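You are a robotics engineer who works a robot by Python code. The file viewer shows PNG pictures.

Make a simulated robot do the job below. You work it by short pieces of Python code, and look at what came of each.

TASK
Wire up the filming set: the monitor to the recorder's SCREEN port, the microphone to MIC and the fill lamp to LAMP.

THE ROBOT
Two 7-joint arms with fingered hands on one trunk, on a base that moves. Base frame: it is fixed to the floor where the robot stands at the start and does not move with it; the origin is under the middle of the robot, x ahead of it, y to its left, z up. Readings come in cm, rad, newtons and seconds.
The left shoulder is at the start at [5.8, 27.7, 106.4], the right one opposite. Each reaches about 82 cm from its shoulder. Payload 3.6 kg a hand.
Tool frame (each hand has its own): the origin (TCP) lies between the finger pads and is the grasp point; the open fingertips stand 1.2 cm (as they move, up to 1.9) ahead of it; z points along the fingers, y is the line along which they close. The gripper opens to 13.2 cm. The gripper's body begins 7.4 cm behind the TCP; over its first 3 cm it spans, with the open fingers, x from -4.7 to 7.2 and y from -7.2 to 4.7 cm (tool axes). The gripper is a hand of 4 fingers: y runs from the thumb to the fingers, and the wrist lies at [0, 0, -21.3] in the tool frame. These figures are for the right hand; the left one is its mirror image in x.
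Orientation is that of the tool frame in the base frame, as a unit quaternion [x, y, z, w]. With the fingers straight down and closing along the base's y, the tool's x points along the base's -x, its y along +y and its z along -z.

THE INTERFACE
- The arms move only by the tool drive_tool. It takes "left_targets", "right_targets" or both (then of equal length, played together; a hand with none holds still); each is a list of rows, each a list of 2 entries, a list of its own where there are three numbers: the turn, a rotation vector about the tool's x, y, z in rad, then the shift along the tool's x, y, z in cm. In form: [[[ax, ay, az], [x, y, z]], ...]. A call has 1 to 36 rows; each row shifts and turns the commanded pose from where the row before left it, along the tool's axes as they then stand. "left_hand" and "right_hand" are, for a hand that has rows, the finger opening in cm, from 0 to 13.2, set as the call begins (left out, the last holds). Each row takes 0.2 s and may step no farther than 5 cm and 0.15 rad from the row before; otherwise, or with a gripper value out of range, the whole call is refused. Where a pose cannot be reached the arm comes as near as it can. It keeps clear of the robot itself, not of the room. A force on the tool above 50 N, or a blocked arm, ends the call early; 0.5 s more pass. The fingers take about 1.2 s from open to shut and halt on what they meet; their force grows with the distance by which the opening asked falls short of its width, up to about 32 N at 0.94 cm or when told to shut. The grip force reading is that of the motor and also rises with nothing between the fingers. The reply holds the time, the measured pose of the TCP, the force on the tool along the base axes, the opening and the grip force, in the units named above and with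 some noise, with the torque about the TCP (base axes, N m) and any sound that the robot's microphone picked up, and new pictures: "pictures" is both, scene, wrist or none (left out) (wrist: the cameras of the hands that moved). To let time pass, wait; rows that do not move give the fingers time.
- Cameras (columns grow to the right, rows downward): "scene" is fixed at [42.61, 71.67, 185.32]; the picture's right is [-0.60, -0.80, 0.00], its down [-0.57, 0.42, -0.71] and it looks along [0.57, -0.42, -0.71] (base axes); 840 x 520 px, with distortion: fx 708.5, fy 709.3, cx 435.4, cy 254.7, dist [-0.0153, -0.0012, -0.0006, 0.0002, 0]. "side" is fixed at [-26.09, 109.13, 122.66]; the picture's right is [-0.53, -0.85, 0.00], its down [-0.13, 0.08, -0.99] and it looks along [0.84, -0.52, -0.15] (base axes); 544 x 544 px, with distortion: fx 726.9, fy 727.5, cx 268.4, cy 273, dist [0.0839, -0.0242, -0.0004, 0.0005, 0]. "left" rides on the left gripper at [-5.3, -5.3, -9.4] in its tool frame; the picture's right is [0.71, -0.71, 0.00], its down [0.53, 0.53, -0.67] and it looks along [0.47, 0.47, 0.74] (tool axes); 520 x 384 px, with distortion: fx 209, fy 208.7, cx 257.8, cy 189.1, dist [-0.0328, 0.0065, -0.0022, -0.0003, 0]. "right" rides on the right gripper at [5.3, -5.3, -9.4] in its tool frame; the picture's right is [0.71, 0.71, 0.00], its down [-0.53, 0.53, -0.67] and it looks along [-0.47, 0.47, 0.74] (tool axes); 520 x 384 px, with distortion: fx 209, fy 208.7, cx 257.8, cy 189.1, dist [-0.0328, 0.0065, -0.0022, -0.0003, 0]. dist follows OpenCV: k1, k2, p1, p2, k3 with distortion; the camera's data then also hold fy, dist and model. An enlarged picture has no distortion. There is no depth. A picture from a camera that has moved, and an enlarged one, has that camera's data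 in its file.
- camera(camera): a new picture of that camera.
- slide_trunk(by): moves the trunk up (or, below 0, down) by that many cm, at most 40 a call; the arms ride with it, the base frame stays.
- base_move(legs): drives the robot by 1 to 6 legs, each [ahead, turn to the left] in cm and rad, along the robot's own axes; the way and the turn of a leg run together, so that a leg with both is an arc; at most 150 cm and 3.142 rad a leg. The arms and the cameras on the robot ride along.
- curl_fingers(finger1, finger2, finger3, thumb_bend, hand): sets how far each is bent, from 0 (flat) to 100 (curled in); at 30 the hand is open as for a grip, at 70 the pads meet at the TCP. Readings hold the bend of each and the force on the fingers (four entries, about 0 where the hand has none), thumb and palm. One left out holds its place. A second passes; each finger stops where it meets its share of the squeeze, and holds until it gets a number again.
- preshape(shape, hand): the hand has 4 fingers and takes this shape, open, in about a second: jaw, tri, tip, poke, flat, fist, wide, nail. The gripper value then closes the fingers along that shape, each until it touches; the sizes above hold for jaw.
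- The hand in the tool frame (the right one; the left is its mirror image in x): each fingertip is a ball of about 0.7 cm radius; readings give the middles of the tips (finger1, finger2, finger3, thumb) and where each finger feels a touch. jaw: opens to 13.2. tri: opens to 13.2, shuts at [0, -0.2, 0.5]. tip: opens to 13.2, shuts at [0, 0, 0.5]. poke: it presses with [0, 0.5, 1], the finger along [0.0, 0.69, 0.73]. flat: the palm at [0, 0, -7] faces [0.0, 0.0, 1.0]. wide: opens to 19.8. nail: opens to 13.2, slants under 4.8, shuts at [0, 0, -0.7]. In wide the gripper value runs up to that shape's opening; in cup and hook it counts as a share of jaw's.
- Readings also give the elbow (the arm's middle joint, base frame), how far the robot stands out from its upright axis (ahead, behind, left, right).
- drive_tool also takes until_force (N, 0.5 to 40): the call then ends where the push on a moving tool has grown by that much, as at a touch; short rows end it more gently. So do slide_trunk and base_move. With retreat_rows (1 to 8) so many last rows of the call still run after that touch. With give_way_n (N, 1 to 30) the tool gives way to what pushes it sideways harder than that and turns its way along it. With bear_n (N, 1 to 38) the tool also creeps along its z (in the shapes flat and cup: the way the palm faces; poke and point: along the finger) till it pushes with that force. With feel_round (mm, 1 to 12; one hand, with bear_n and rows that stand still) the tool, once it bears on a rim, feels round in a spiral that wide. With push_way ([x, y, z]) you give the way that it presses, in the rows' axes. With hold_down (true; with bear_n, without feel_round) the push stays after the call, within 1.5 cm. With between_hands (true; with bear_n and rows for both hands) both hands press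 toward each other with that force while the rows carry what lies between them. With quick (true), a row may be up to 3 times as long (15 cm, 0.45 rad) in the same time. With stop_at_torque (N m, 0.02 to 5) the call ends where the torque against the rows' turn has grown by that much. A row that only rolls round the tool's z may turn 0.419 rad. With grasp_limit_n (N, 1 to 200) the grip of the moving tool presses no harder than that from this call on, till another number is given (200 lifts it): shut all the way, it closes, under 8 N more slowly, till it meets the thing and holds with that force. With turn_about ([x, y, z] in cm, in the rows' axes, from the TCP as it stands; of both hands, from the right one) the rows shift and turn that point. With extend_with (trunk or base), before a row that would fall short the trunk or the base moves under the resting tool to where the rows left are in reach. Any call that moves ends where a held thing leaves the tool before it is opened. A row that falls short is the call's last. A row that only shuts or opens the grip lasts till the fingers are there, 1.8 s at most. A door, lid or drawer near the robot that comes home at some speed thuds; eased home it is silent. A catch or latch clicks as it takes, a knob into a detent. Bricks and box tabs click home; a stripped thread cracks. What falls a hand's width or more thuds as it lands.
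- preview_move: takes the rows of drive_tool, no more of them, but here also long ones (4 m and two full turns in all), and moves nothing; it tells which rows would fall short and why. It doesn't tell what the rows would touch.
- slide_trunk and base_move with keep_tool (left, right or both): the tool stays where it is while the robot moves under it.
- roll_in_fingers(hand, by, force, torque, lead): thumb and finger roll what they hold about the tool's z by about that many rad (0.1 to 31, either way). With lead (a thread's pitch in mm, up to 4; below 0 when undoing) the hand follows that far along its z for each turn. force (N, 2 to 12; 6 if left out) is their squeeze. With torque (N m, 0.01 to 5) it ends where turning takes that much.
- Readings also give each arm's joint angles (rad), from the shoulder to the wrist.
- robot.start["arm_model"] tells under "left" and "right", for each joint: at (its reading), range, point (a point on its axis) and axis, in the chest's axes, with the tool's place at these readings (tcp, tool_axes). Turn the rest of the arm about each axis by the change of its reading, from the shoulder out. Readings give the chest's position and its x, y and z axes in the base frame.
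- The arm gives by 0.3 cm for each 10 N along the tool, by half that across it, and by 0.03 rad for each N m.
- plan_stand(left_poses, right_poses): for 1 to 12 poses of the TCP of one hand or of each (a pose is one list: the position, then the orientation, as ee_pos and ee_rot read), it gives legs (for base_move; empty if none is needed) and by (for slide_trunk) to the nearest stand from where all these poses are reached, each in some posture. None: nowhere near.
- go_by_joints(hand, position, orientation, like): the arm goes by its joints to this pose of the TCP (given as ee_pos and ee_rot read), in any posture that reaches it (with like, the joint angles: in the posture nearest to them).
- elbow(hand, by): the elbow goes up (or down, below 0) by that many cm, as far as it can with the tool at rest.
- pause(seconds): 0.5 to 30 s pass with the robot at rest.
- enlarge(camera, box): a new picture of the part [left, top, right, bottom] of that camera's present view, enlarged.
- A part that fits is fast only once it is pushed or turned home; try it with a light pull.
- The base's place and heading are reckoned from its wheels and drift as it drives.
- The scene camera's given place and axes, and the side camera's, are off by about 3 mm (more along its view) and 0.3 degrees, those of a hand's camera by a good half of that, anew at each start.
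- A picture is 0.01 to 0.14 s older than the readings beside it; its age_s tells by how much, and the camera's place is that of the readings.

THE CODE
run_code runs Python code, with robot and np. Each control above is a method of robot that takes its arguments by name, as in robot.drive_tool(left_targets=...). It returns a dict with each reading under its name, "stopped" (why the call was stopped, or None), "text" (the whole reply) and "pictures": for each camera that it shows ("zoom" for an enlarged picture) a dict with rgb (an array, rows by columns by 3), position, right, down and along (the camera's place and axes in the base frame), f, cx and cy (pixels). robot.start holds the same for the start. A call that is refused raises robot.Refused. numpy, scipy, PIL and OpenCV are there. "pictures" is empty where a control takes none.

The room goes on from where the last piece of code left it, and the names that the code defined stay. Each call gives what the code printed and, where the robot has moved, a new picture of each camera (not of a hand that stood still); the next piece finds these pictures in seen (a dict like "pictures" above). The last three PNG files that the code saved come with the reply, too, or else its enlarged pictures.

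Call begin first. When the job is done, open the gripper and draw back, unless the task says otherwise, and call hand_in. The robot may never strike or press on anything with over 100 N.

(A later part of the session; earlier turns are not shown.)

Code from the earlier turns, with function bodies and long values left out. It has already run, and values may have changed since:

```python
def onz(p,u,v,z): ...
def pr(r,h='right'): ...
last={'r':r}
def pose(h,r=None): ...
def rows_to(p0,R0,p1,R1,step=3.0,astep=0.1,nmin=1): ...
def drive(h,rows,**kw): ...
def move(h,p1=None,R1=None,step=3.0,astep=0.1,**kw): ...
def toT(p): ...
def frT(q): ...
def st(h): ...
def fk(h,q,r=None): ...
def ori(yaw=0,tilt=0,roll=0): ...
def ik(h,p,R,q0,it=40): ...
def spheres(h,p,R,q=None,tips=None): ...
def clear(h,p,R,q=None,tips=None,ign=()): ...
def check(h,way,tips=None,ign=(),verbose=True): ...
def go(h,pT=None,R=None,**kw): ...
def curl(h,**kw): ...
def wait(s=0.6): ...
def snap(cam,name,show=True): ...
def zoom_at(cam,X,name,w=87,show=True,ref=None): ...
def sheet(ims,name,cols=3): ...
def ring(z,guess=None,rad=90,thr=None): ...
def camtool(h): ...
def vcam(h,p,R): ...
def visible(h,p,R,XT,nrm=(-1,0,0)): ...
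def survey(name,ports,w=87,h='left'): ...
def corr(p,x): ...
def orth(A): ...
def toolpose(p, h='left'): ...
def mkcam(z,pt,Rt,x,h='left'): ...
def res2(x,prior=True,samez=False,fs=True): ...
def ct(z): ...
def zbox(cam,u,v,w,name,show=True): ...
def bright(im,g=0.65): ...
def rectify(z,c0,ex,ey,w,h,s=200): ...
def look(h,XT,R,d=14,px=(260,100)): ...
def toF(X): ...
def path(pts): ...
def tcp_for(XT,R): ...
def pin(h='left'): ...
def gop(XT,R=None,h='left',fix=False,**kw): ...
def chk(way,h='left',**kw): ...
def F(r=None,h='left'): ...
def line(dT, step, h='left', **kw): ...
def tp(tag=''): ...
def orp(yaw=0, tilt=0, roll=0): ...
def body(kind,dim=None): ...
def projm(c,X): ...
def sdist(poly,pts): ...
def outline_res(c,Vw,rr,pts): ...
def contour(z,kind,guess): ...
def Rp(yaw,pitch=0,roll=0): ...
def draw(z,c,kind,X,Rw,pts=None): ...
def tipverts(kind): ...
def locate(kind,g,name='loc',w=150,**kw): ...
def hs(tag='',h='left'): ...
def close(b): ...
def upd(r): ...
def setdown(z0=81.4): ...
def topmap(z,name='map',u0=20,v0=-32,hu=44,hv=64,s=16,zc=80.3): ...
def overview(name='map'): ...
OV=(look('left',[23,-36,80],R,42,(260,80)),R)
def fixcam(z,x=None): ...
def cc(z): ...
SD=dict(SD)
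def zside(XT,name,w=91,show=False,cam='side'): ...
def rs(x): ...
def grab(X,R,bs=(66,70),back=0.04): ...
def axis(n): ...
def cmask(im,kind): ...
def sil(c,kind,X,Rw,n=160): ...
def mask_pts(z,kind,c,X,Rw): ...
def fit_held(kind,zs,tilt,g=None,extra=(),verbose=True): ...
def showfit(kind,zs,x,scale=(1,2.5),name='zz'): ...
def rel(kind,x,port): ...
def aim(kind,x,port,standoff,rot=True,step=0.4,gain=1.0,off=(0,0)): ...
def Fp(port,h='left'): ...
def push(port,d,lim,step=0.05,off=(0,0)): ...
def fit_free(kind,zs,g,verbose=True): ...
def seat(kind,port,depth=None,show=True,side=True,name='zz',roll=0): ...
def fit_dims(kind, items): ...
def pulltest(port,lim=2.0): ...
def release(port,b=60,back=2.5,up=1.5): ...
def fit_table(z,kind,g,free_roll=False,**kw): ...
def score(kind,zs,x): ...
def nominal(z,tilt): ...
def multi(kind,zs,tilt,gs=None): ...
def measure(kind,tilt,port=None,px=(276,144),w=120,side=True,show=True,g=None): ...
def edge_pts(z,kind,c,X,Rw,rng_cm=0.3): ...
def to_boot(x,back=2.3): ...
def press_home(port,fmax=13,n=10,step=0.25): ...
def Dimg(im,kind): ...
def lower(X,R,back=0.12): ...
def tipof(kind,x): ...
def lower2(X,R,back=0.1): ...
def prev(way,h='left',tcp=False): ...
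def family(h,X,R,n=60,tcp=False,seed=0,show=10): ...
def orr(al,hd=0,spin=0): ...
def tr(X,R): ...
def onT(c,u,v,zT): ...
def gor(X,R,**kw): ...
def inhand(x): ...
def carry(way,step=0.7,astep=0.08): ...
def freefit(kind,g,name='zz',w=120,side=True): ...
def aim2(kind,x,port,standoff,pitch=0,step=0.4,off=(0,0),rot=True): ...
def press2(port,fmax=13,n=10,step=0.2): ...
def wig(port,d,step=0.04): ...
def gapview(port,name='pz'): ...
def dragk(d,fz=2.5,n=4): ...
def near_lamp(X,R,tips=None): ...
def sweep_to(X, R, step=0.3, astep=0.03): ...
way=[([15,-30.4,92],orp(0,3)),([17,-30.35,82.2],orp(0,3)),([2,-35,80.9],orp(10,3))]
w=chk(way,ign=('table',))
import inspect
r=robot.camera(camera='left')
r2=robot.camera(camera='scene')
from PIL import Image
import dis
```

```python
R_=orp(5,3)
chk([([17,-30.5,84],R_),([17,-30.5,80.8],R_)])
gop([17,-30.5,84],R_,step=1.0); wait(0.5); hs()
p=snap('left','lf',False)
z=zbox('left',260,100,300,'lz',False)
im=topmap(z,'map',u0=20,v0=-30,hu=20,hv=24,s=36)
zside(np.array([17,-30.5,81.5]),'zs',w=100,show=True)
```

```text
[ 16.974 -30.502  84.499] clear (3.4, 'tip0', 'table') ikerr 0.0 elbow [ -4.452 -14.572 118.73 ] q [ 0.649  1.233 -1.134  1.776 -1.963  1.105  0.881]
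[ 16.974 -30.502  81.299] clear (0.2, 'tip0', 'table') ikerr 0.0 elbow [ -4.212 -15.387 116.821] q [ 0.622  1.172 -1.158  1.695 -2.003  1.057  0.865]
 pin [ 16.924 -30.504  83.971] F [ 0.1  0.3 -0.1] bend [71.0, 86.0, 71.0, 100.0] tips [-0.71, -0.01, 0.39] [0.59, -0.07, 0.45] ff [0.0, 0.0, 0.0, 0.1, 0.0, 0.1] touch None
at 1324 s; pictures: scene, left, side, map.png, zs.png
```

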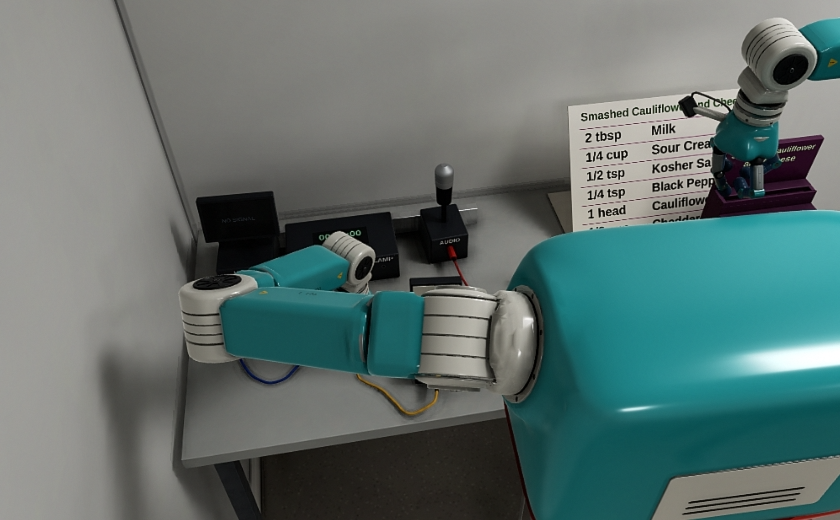

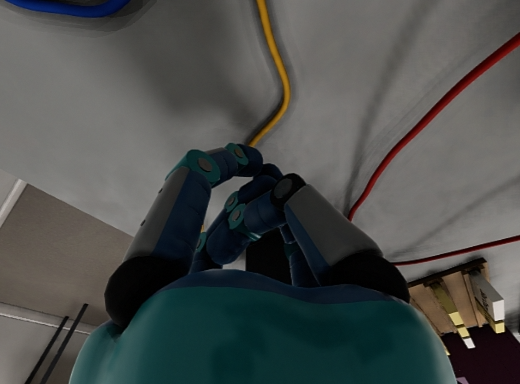

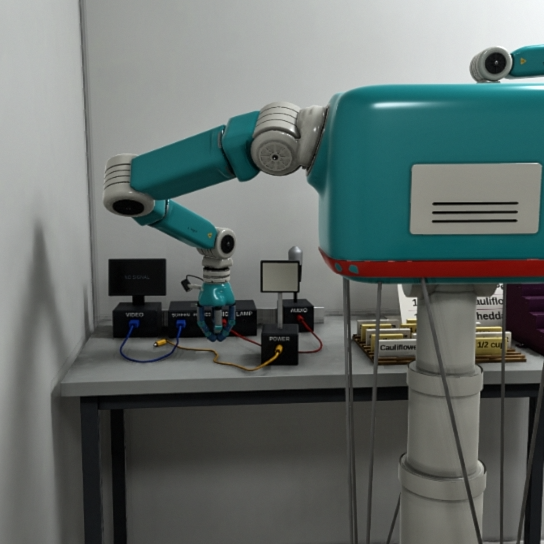

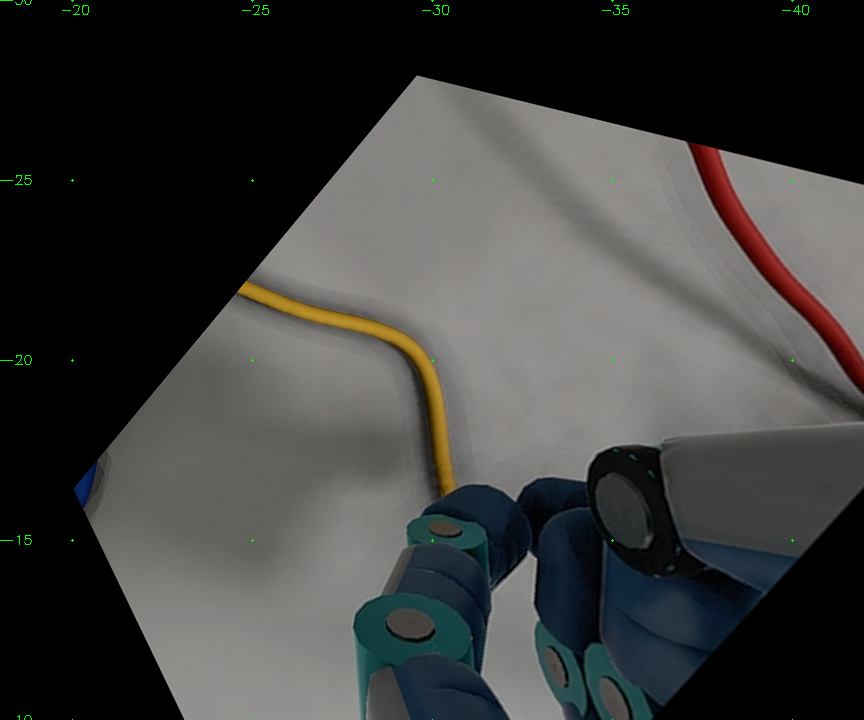

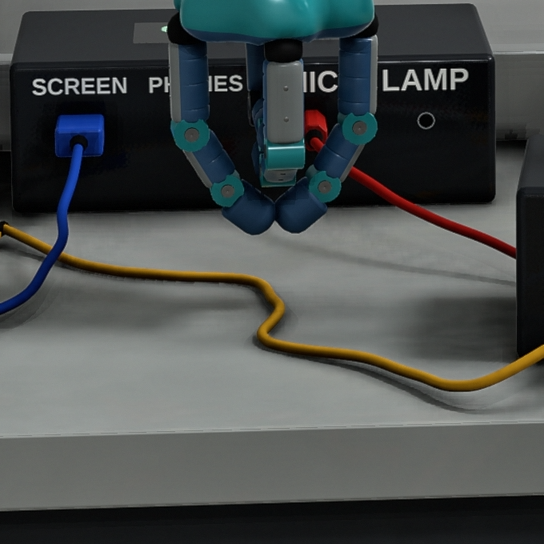

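```python
gop([17.5,-30.25,81.8],R_,step=0.6); wait(0.5); hs()
r=line([0,0,-1.2],0.05,until_force=2); wait(0.5); hs('touch')
zside(np.array([17,-30.5,81]),'zs',w=70,show=True)
zbox('left',270,150,160,'lz',True)
```

```text
pin [ 17.54  -30.269  81.821] F [-0.4  0.2  0. ] bend [71.0, 86.0, 71.0, 100.0] tips [-0.71, -0.01, 0.39] [0.59, -0.07, 0.45] ff [0.1, 0.0, 0.1, 0.1, 0.1, 0.0] touch None
STOPPED: stopped in row 24 (left hand): the force on the tool changed by as much as was asked; the comma
touch pin [ 17.594 -30.286  80.761] F [ 1.  -0.8  1.9] bend [71.0, 86.0, 71.0, 100.0] tips [-0.46, 0.08, 0.45] [0.52, -0.02, 0.4] ff [0.0, 0.1, 0.0, 0.1, 0.0, 0.0] touch None
at 1332 s; pictures: scene, left, side, zs.png, lz.png
```

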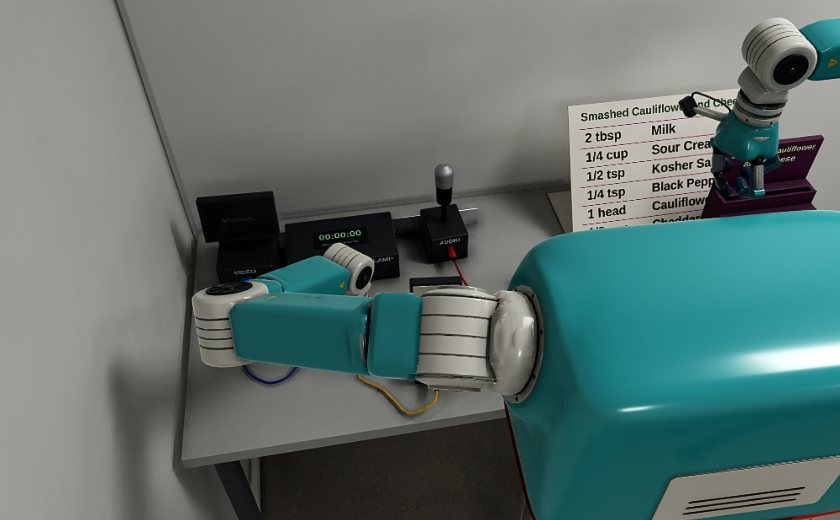

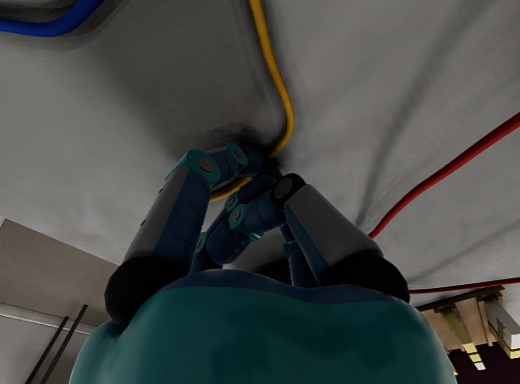

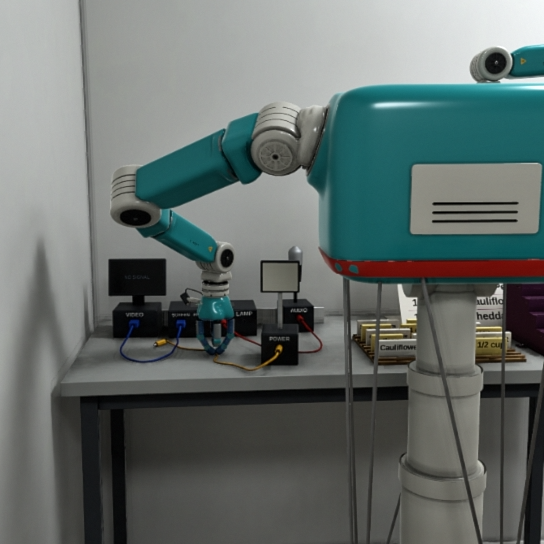

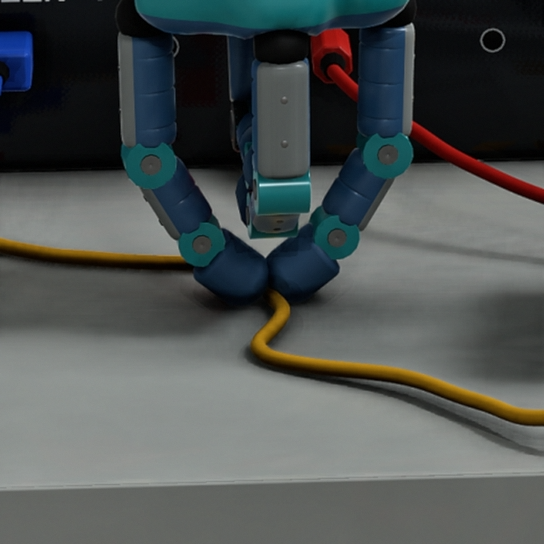

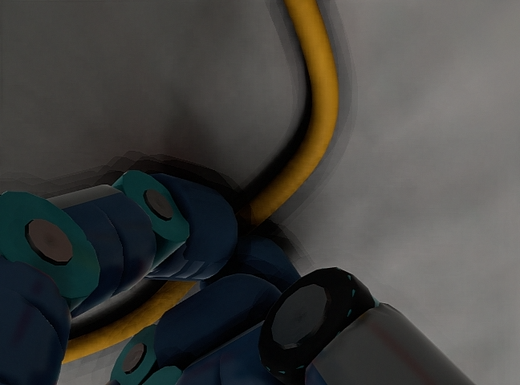

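```python
dragk([-4,-0.8,0],fz=2.5,n=5)
zside(np.array([17,-30.5,81]),'zs',w=160,show=True)
```

```text
0 pin [ 16.83  -30.379  80.721] F [1.1 0.5 1.8] bend [71.0, 86.0, 72.0, 100.0] tips [-0.61, -0.03, 0.37] [0.44, -0.06, 0.28] ff [0.0, 0.1, 0.0, 0.0, 0.0, 0.0] touch None
1 pin [ 15.949 -30.635  80.761] F [1.4 0.3 2.4] bend [72.0, 86.0, 71.0, 100.0] tips [-0.38, -0.02, 0.33] [0.47, 0.07, 0.27] ff [0.0, 0.0, 0.0, 0.0, 0.0, 0.0] touch None
2 pin [ 15.275 -30.704  80.661] F [1.5 0.1 2.3] bend [72.0, 86.0, 71.0, 100.0] tips [-0.38, -0.02, 0.33] [0.53, -0.04, 0.4] ff [0.0, 0.0, 0.0, 0.0, 0.0, 0.0] touch None
3 pin [ 14.453 -31.053  80.691] F [1.5 0.2 2.2] bend [72.0, 86.0, 71.0, 100.0] tips [-0.38, -0.02, 0.33] [0.53, -0.04, 0.4] ff [0.0, 0.1, 0.0, 0.0, 0.1, 0.0] touch None
4 pin [ 13.724 -31.06   80.761] F [ 1.5 -0.1  2.8] bend [72.0, 86.0, 71.0, 100.0] tips [-0.38, -0.02, 0.33] [0.53, -0.04, 0.4] ff [0.1, 0.0, 0.0, 0.0, 0.1, 0.0] touch None
at 1341 s; pictures: scene, left, side, zs.png
```

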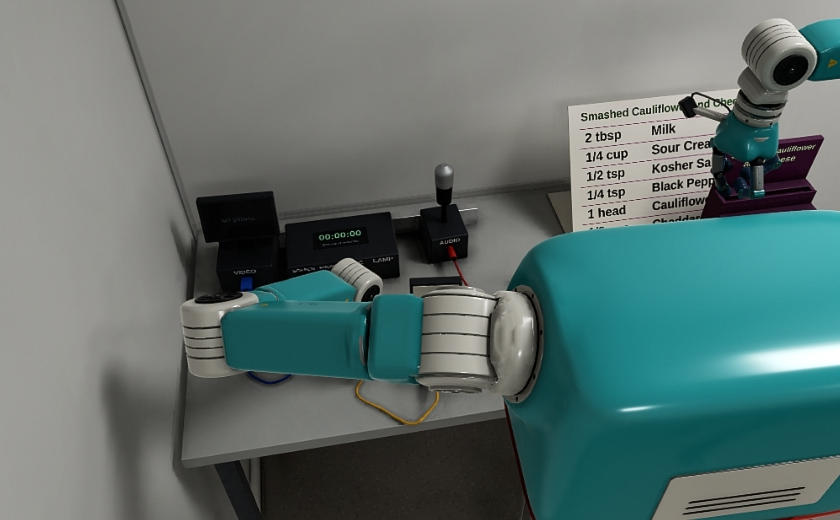

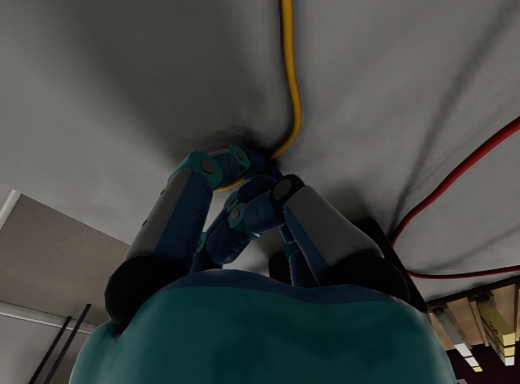

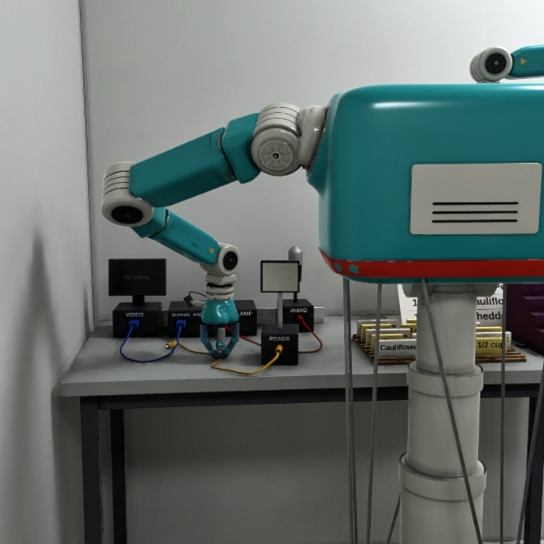

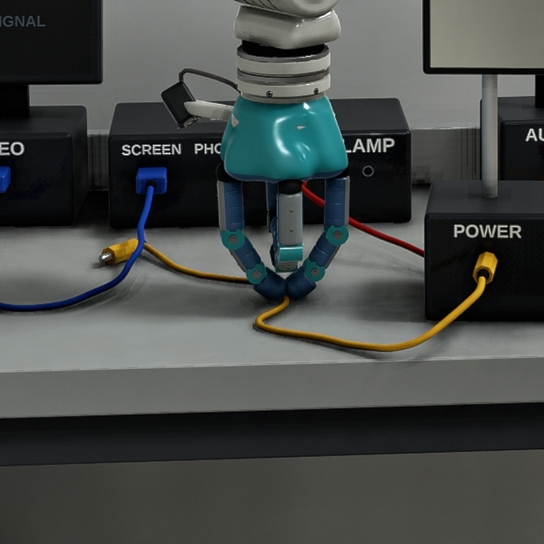

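```python
chk([([11,-33,80.75],R_),([7,-34,80.75],R_),([2,-35,80.75],R_)],ign=('table',))
dragk([-2.5,-1.9,0],fz=2.5,n=4)
zside(np.array([20,-26,81]),'zs',w=130,show=True)
```

```text
[ 10.974 -33.002  81.249] clear (0.6, 'wrist', 'lamph') ikerr 0.0 elbow [ -6.63  -14.096 116.816] q [ 0.524  1.223 -1.161  1.931 -2.154  1.077  1.067]
[  6.974 -34.002  81.249] clear (0.7, 'wrist', 'lamph') ikerr 0.0 elbow [ -8.243 -13.333 116.917] q [ 0.459  1.256 -1.175  2.063 -2.255  1.087  1.18 ]
[  1.974 -35.002  81.249] clear (1.8, 'kn2', 'lampb') ikerr 0.0 elbow [-10.307 -12.576 116.854] q [ 0.369  1.286 -1.197  2.205 -2.394  1.107  1.306]
0 pin [ 13.035 -31.599  80.821] F [1.7 0.1 2.4] bend [72.0, 86.0, 71.0, 100.0] tips [-0.41, -0.03, 0.5] [0.53, -0.04, 0.4] ff [0.1, 0.0, 0.1, 0.0, 0.0, 0.0] touch None
1 pin [ 12.296 -32.063  80.761] F [ 1.1 -0.3  2.3] bend [72.0, 86.0, 72.0, 100.0] tips [-0.41, -0.1, 0.27] [0.39, 0.02, 0.38] ff [0.0, 0.1, 0.0, 0.0, 0.1, 0.0] touch None
2 pin [ 11.722 -32.542  80.711] F [1.3 0.3 2.9] bend [72.0, 86.0, 72.0, 100.0] tips [-0.52, 0.01, 0.44] [0.39, 0.02, 0.38] ff [0.0, 0.0, 0.0, 0.1, 0.0, 0.0] touch None
3 pin [ 11.01  -33.015  80.741] F [1.  0.6 2.4] bend [71.0, 86.0, 72.0, 100.0] tips [-0.52, 0.01, 0.44] [0.49, -0.01, 0.46] ff [0.0, 0.0, 0.0, 0.0, 0.1, 0.0] touch None
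at 1348 s; pictures: scene, left, side, zs.png
```

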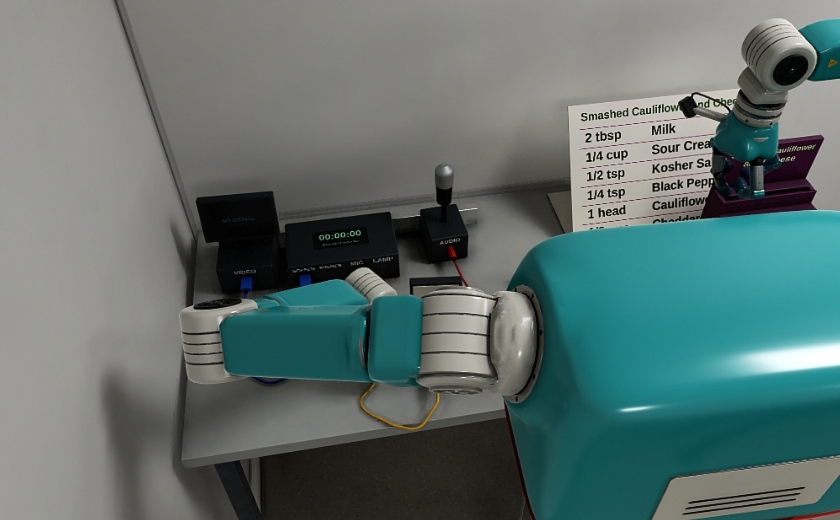

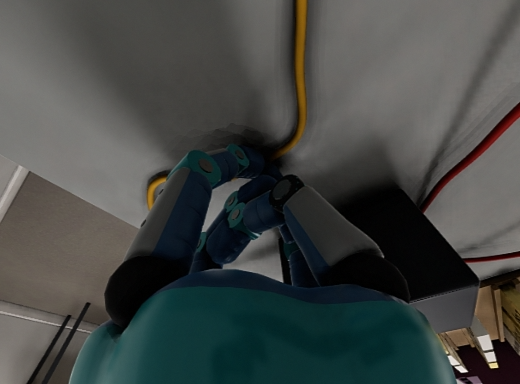

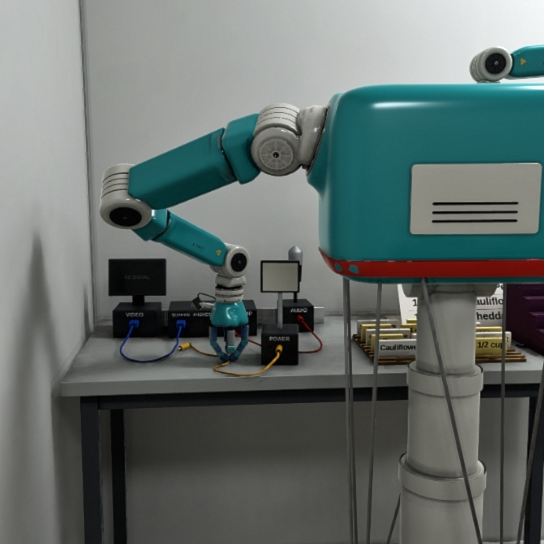

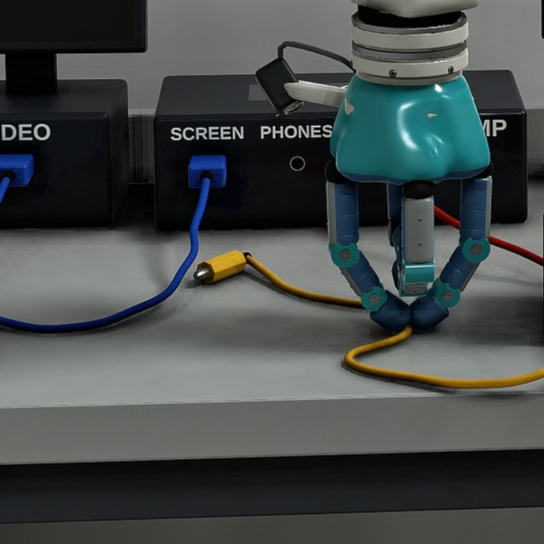

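```python
dragk([-4,-0.5,0],fz=2.5,n=5)
zside(np.array([17,-28,81]),'zs',w=150,show=True)
```

```text
0 pin [ 10.283 -33.156  80.721] F [ 1.4 -0.   1.9] bend [72.0, 86.0, 71.0, 100.0] tips [-0.4, 0.07, 0.4] [0.51, -0.02, 0.35] ff [0.0, 0.0, 0.1, 0.1, 0.0, 0.0] touch None
1 pin [  9.512 -33.343  80.851] F [1.3 0.1 2.5] bend [72.0, 86.0, 71.0, 100.0] tips [-0.4, 0.07, 0.4] [0.51, -0.02, 0.35] ff [0.1, 0.1, 0.0, 0.0, 0.1, 0.1] touch None
2 pin [  8.803 -33.431  80.731] F [1.1 0.2 2.2] bend [72.0, 86.0, 71.0, 100.0] tips [-0.4, 0.07, 0.4] [0.51, -0.02, 0.35] ff [0.0, 0.0, 0.1, 0.1, 0.0, 0.1] touch None
3 pin [  7.815 -33.505  80.761] F [ 1.  -0.3  2.5] bend [72.0, 86.0, 71.0, 100.0] tips [-0.4, 0.07, 0.4] [0.51, -0.02, 0.35] ff [0.0, 0.0, 0.1, 0.0, 0.0, 0.0] touch None
4 pin [  7.197 -33.703  80.781] F [1.1 0.  2.1] bend [72.0, 86.0, 71.0, 100.0] tips [-0.4, 0.07, 0.4] [0.51, -0.02, 0.35] ff [0.1, 0.0, 0.1, 0.0, 0.0, 0.0] touch None
at 1358 s; pictures: scene, left, side, zs.png
```

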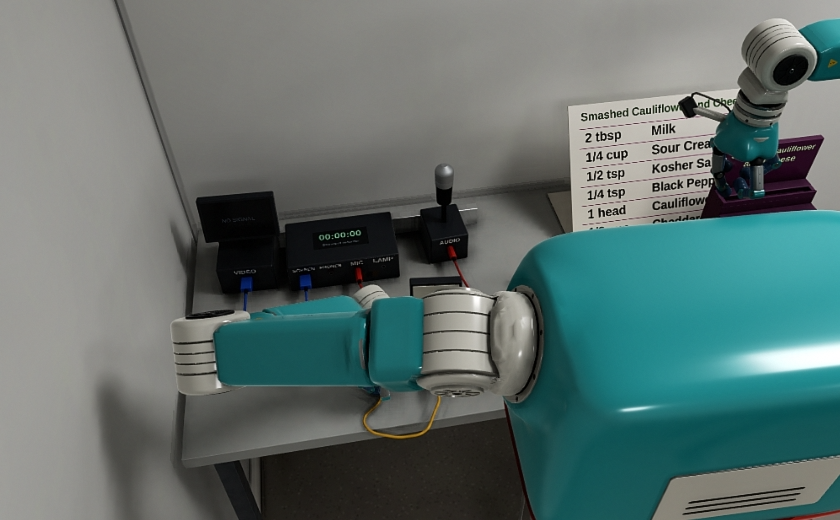

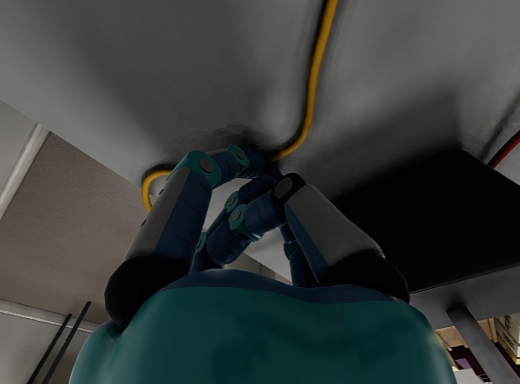

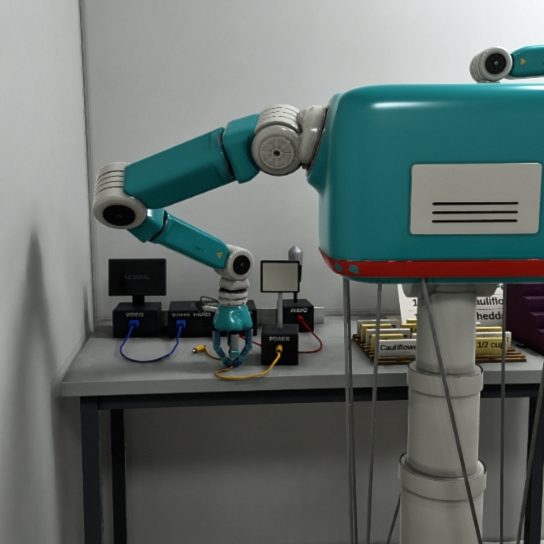

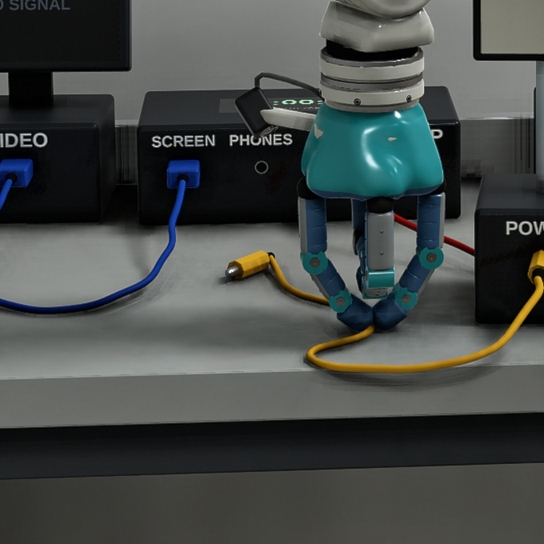

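```python
X=onT(cc(SD),200,348,80.8); print(X)
z=zside(X,'zs',w=50,show=True)
p=snap('left','lf',True)
```

```text
[ 20.593 -26.836  80.8  ]
at 1358 s; pictures: zs.png, lf.png
```

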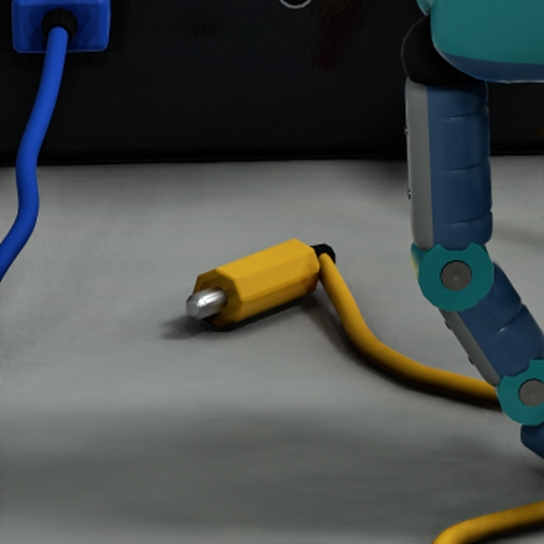

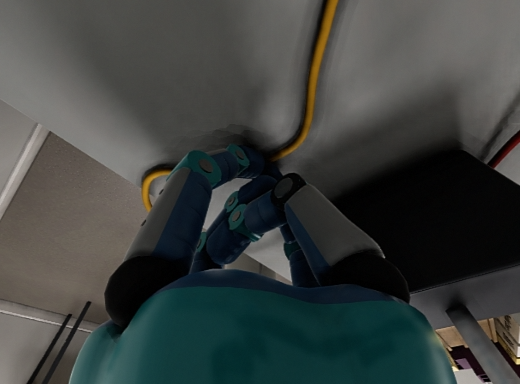

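```python
dragk([-2.5,-0.4,0],fz=2.5,n=3)
line([0,0,0.4],0.03); wait(1.0); hs('rel')
line([0,0,1.5],0.15); wait(0.5)
zside(np.array([15,-30,81]),'zs',w=150,show=True)
line([0,1.5,5],0.8); wait(0.5)
print(check('left',[OV]))
```

```text
0 pin [  6.345 -33.865  80.721] F [ 1.1 -0.1  2.8] bend [72.0, 86.0, 71.0, 100.0] tips [-0.4, 0.07, 0.4] [0.51, -0.02, 0.35] ff [0.0, 0.0, 0.0, 0.0, 0.1, 0.1] touch None
1 pin [  5.449 -33.79   80.701] F [ 1.2 -0.1  2.4] bend [72.0, 86.0, 71.0, 100.0] tips [-0.4, 0.07, 0.4] [0.51, -0.02, 0.35] ff [0.0, 0.0, 0.1, 0.1, 0.1, 0.1] touch None
2 pin [  4.528 -34.055  80.741] F [1.4 0.2 2.3] bend [71.0, 86.0, 71.0, 100.0] tips [-0.53, -0.04, 0.44] [0.51, -0.02, 0.35] ff [0.1, 0.0, 0.0, 0.0, 0.0, 0.0] touch None
rel pin [  4.454 -33.891  81.151] F [0.1 0.1 0. ] bend [71.0, 86.0, 71.0, 100.0] tips [-0.53, -0.04, 0.44] [0.51, -0.02, 0.35] ff [0.1, 0.0, 0.0, 0.0, 0.0, 0.1] touch None
[ 13.851 -35.558 110.215] clear (3.0, 'kn2', 'lamph') ikerr 0.0 elbow [-10.001 -11.583 133.258] q [ 0.93   1.692 -0.861  2.459 -1.782  1.274  0.377]
3.0
at 1373 s; pictures: scene, left, side, zs.png
```

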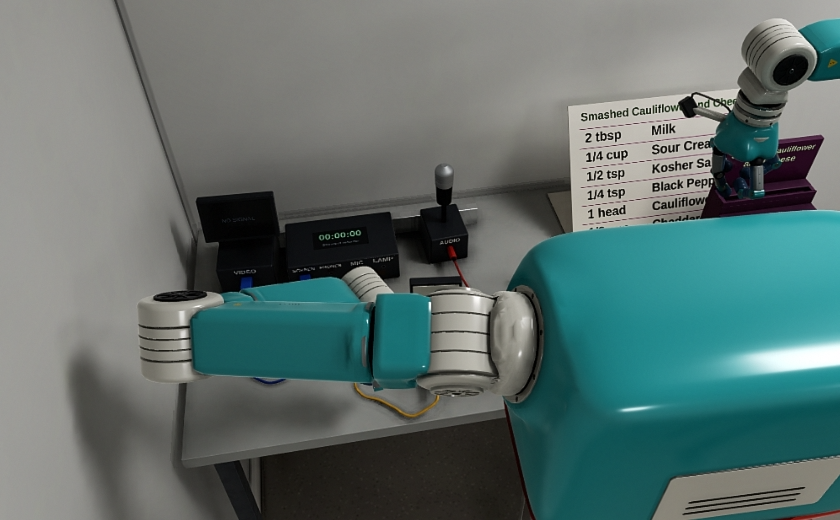

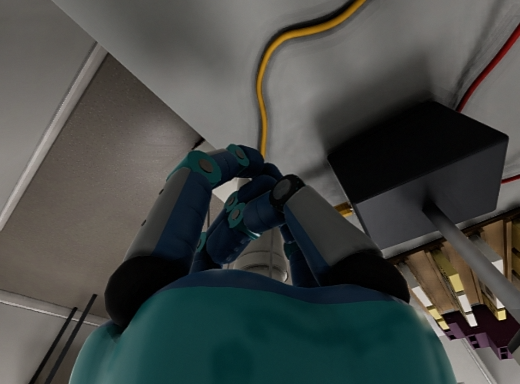

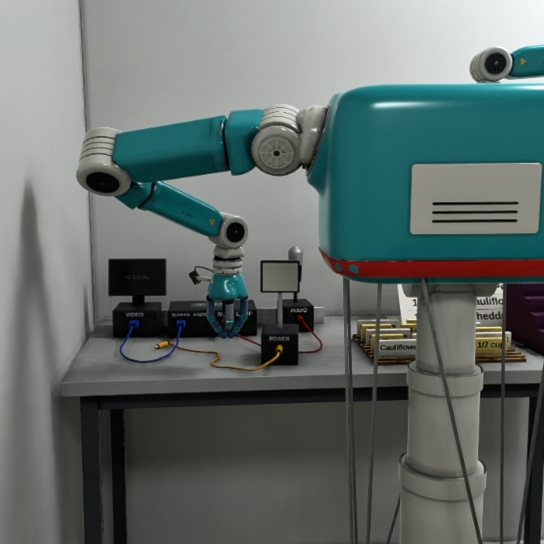

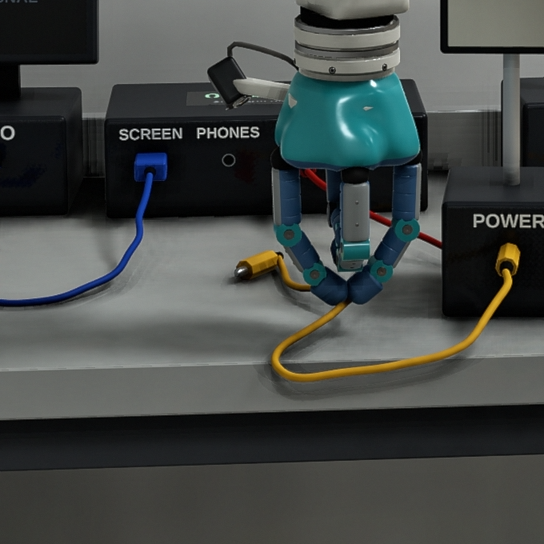

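```python
st('right'); st('left')
print('shoulders',toT(fk('left',np.array(last['r']['left_joint angles']))[2][1]),toT(fk('right',np.array(last['r']['right_joint angles']))[2][1]))
print(last['r']['right_fingertips'], pose('right')[1].as_matrix())
chk([([14,-29,96],orp(0,3)),([28,-24,106],orp(0,0))])
tipsV=last['r']['left_fingertips']; tipsR=[[-t[0],t[1],t[2]] for t in tipsV]; print(tipsR)
for yaw,tilt in [(0,25),(20,25),(40,25)]:
    print(yaw,tilt)
    chk([([0,-60,112],orp(yaw+20,tilt)),([2,-33,100],orp(yaw,tilt)),([10,-30,88],orp(yaw,tilt)),([17.5,-30.3,81],orp(yaw,tilt)),([4.5,-34,81],orp(yaw,tilt))],h='right',tips=tipsR)
```

```text
right T [  5.143 -85.914 120.36 ] elbow [  -0.231 -114.462  142.66 ] F [-0.394 -0.543 -0.5  ] q [ 1.876  1.08  -1.299  2.234 -1.089  1.504 -0.087]
left T [  4.591 -32.47   88.1  ] elbow [-10.297 -10.953 123.03 ] F [0.475 1.036 0.1  ] q [ 0.466  1.471 -1.105  2.299 -2.145  1.122  1.204]
shoulders [-19.777 -40.763 126.726] [-22.023 -96.41  129.014]
[[1.89, 0.02, -2.74], [0.04, 1.9, -2.62], [-1.91, -0.01, -2.77], [-0.1, -0.03, 0.53]] [[ 0.889 -0.459  0.003]
 [-0.459 -0.889 -0.003]
 [ 0.004  0.001 -1.   ]]
[ 13.974 -29.     96.499] clear (3.9, 'elbow', 'wall') ikerr 0.0 elbow [ -8.278 -11.558 127.073] q [ 0.7    1.532 -1.001  2.075 -1.749  1.219  0.809]
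[ 28.  -24.  106.5] clear (4.6, 'elbow', 'wall') ikerr 0.0 elbow [  0.133 -16.187 127.249] q [ 1.065  1.288 -0.963  1.384 -1.585  1.591  0.374]
[[0.53, -0.04, 0.44], [0.03, -0.6, -2.16], [-0.51, -0.02, 0.35], [0.02, 2.38, -3.77]]
0 25
[ -0.199 -60.072 112.453] clear (17.6, 'tip2', 'lamph') ikerr 0.0 elbow [  2.858 -86.032 145.231] q [ 2.209  0.185 -1.478  2.064 -1.64   1.188  1.999]
[  1.789 -33.    100.453] clear (8.3, 'tip0', 'lamph') ikerr 31.02 elbow [ -3.945 -71.731 136.314] q [ 2.26  -0.401 -1.57   0.471 -1.354  1.267  1.685]
[  9.789 -30.     88.453] clear (0.9, 'cam', 'lamph') ikerr 50.13 elbow [  1.19  -76.717 121.224] q [ 1.564 -0.401 -1.694  0.035 -1.824  1.197  1.407]
[ 17.289 -30.3    81.453] clear (0.4, 'tip0', 'table') ikerr 48.98 elbow [  1.393 -79.442 116.334] q [ 1.35  -0.351 -1.747  0.311 -2.113  1.161  1.62 ]
[  4.289 -34.     81.453] clear (-0.9, 'cam', 'lamph') ikerr 50.27 elbow [ -2.3   -79.904 110.242] q [ 1.051 -0.401 -1.62   0.035 -2.16   0.801  1.058]
20 25
[ -0.162 -60.136 112.453] clear (17.7, 'tip0', 'lamph') ikerr 0.0 elbow [  4.994 -89.499 143.441] q [ 2.1    0.271 -1.459  2.139 -1.74   1.116  1.666]
[  1.801 -33.072 100.453] clear (8.1, 'tip0', 'lamph') ikerr 25.19 elbow [ -2.922 -72.198 134.993] q [ 2.187 -0.401 -1.567  0.619 -1.449  1.117  1.429]
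[  9.801 -30.072  88.453] clear (1.5, 'cam', 'lamph') ikerr 43.49 elbow [  1.184 -76.671 121.33 ] q [ 1.561 -0.401 -1.635  0.264 -1.941  1.08   1.263]
[ 17.301 -30.372  81.453] clear (0.4, 'tip0', 'table') ikerr 46.91 elbow [  1.028 -79.617 115.381] q [ 1.309 -0.356 -1.749  0.327 -2.108  0.993  1.26 ]
[  4.301 -34.072  81.453] clear (-0.8, 'cam', 'lamph') ikerr 83.02 elbow [ -8.294 -71.132 142.294] q [ 2.444 -0.401 -0.366  0.035 -0.851  0.719 -1.241]
40 25
[ -0.106 -60.183 112.453] clear (17.6, 'tip0', 'lamph') ikerr 0.0 elbow [  6.673 -92.916 141.16 ] q [ 1.988  0.351 -1.437  2.163 -1.751  1.03   1.247]
[  1.838 -33.136 100.453] clear (7.1, 'kn0', 'lamph') ikerr 19.79 elbow [ -1.718 -72.847 133.121] q [ 2.09  -0.401 -1.563  0.716 -1.51   0.989  1.109]
[  9.838 -30.136  88.453] clear (2.8, 'cam', 'lamph') ikerr 39.59 elbow [  1.136 -76.908 120.55 ] q [ 1.525 -0.401 -1.619  0.278 -1.876  0.936  0.845]
[ 17.338 -30.436  81.453] clear (-2.5, 'wrist', 'lamph') ikerr 42.87 elbow [  0.844 -79.865 114.723] q [ 1.284 -0.354 -1.782  0.328 -1.969  0.833  0.839]
[  4.338 -34.136  81.453] clear (-2.4, 'wrist', 'lamph') ikerr 126.59 elbow [-16.968 -70.034 146.713] q [ 2.822 -0.401 -0.03   0.235 -0.304  1.78  -2.194]
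at 1373 s; pictures: none, as the robot has not moved
```

```python
chk([([14,-29,96],orp(0,3))])
gop([14,-29,96],orp(0,3),step=2.0)
im=overview()
p=snap('scene','sc',False)
zside(np.array([3,-38,82]),'zs',w=100,show=True)
zside(np.array([3,-38,82]),'zsc',w=140,show=True,cam='scene')
print(robot.start['arm_model']['right'].keys() if isinstance(robot.start['arm_model']['right'],dict) else '')
print([j['range'] for j in robot.start['arm_model']['right']['joints']] if 'joints' in robot.start['arm_model']['right'] else robot.start['arm_model']['right'])
```

```text
[ 13.974 -29.     96.499] clear (3.9, 'elbow', 'wall') ikerr 0.0 elbow [ -8.278 -11.558 127.073] q [ 0.7    1.532 -1.001  2.075 -1.749  1.219  0.809]
dict_keys(['at', 'range', 'point', 'axis', 'slides', 'tcp', 'tool_axes'])
{'at': [1.66033, 0.71454, -0.93759, 1.31266, -1.53641, 1.95093, 2.54102], 'range': [[-1.15192, 2.96706], [-0.40143, 2.56563], [-2.56563, 2.56563], [0.03491, 2.51327], [-2.86234, 2.86234], [-2.00713, 2.00713], [-3.00197, 3.00197]], 'point': [[1.88, -21.46, 0.14], [3.88, -27.62, 2.24], [12.41, -30.99, 4.09], [33.11, -36.28, 9.51], [40.03, -30.89, 13.58], [49.7, -15.89, 21.63], [50.13, -15.89, 16.15]], 'axis': [[-0.0003, -0.9553, 0.2955], [0.0903, -0.2943, -0.9514], [0.9115, -0.3606, 0.1981], [-0.3104, -0.2866, 0.9064], [0.4938, 0.7662, 0.4113], [-0.8225, 0.5651, -0.0651], [0.0789, 0.0, -0.9969]], 'slides': [False, False, False, False, False, False, False], 'tcp': [51.38, -15.89, 0.41], 'tool_axes': [[-0.9969, -0.0001, -0.0789], [-0.0001, 1.0, 0.0], [0.0789, 0.0, -0.9969]]}
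at 1378 s; pictures: scene, left, side, map.png, zs.png, zsc.png
```

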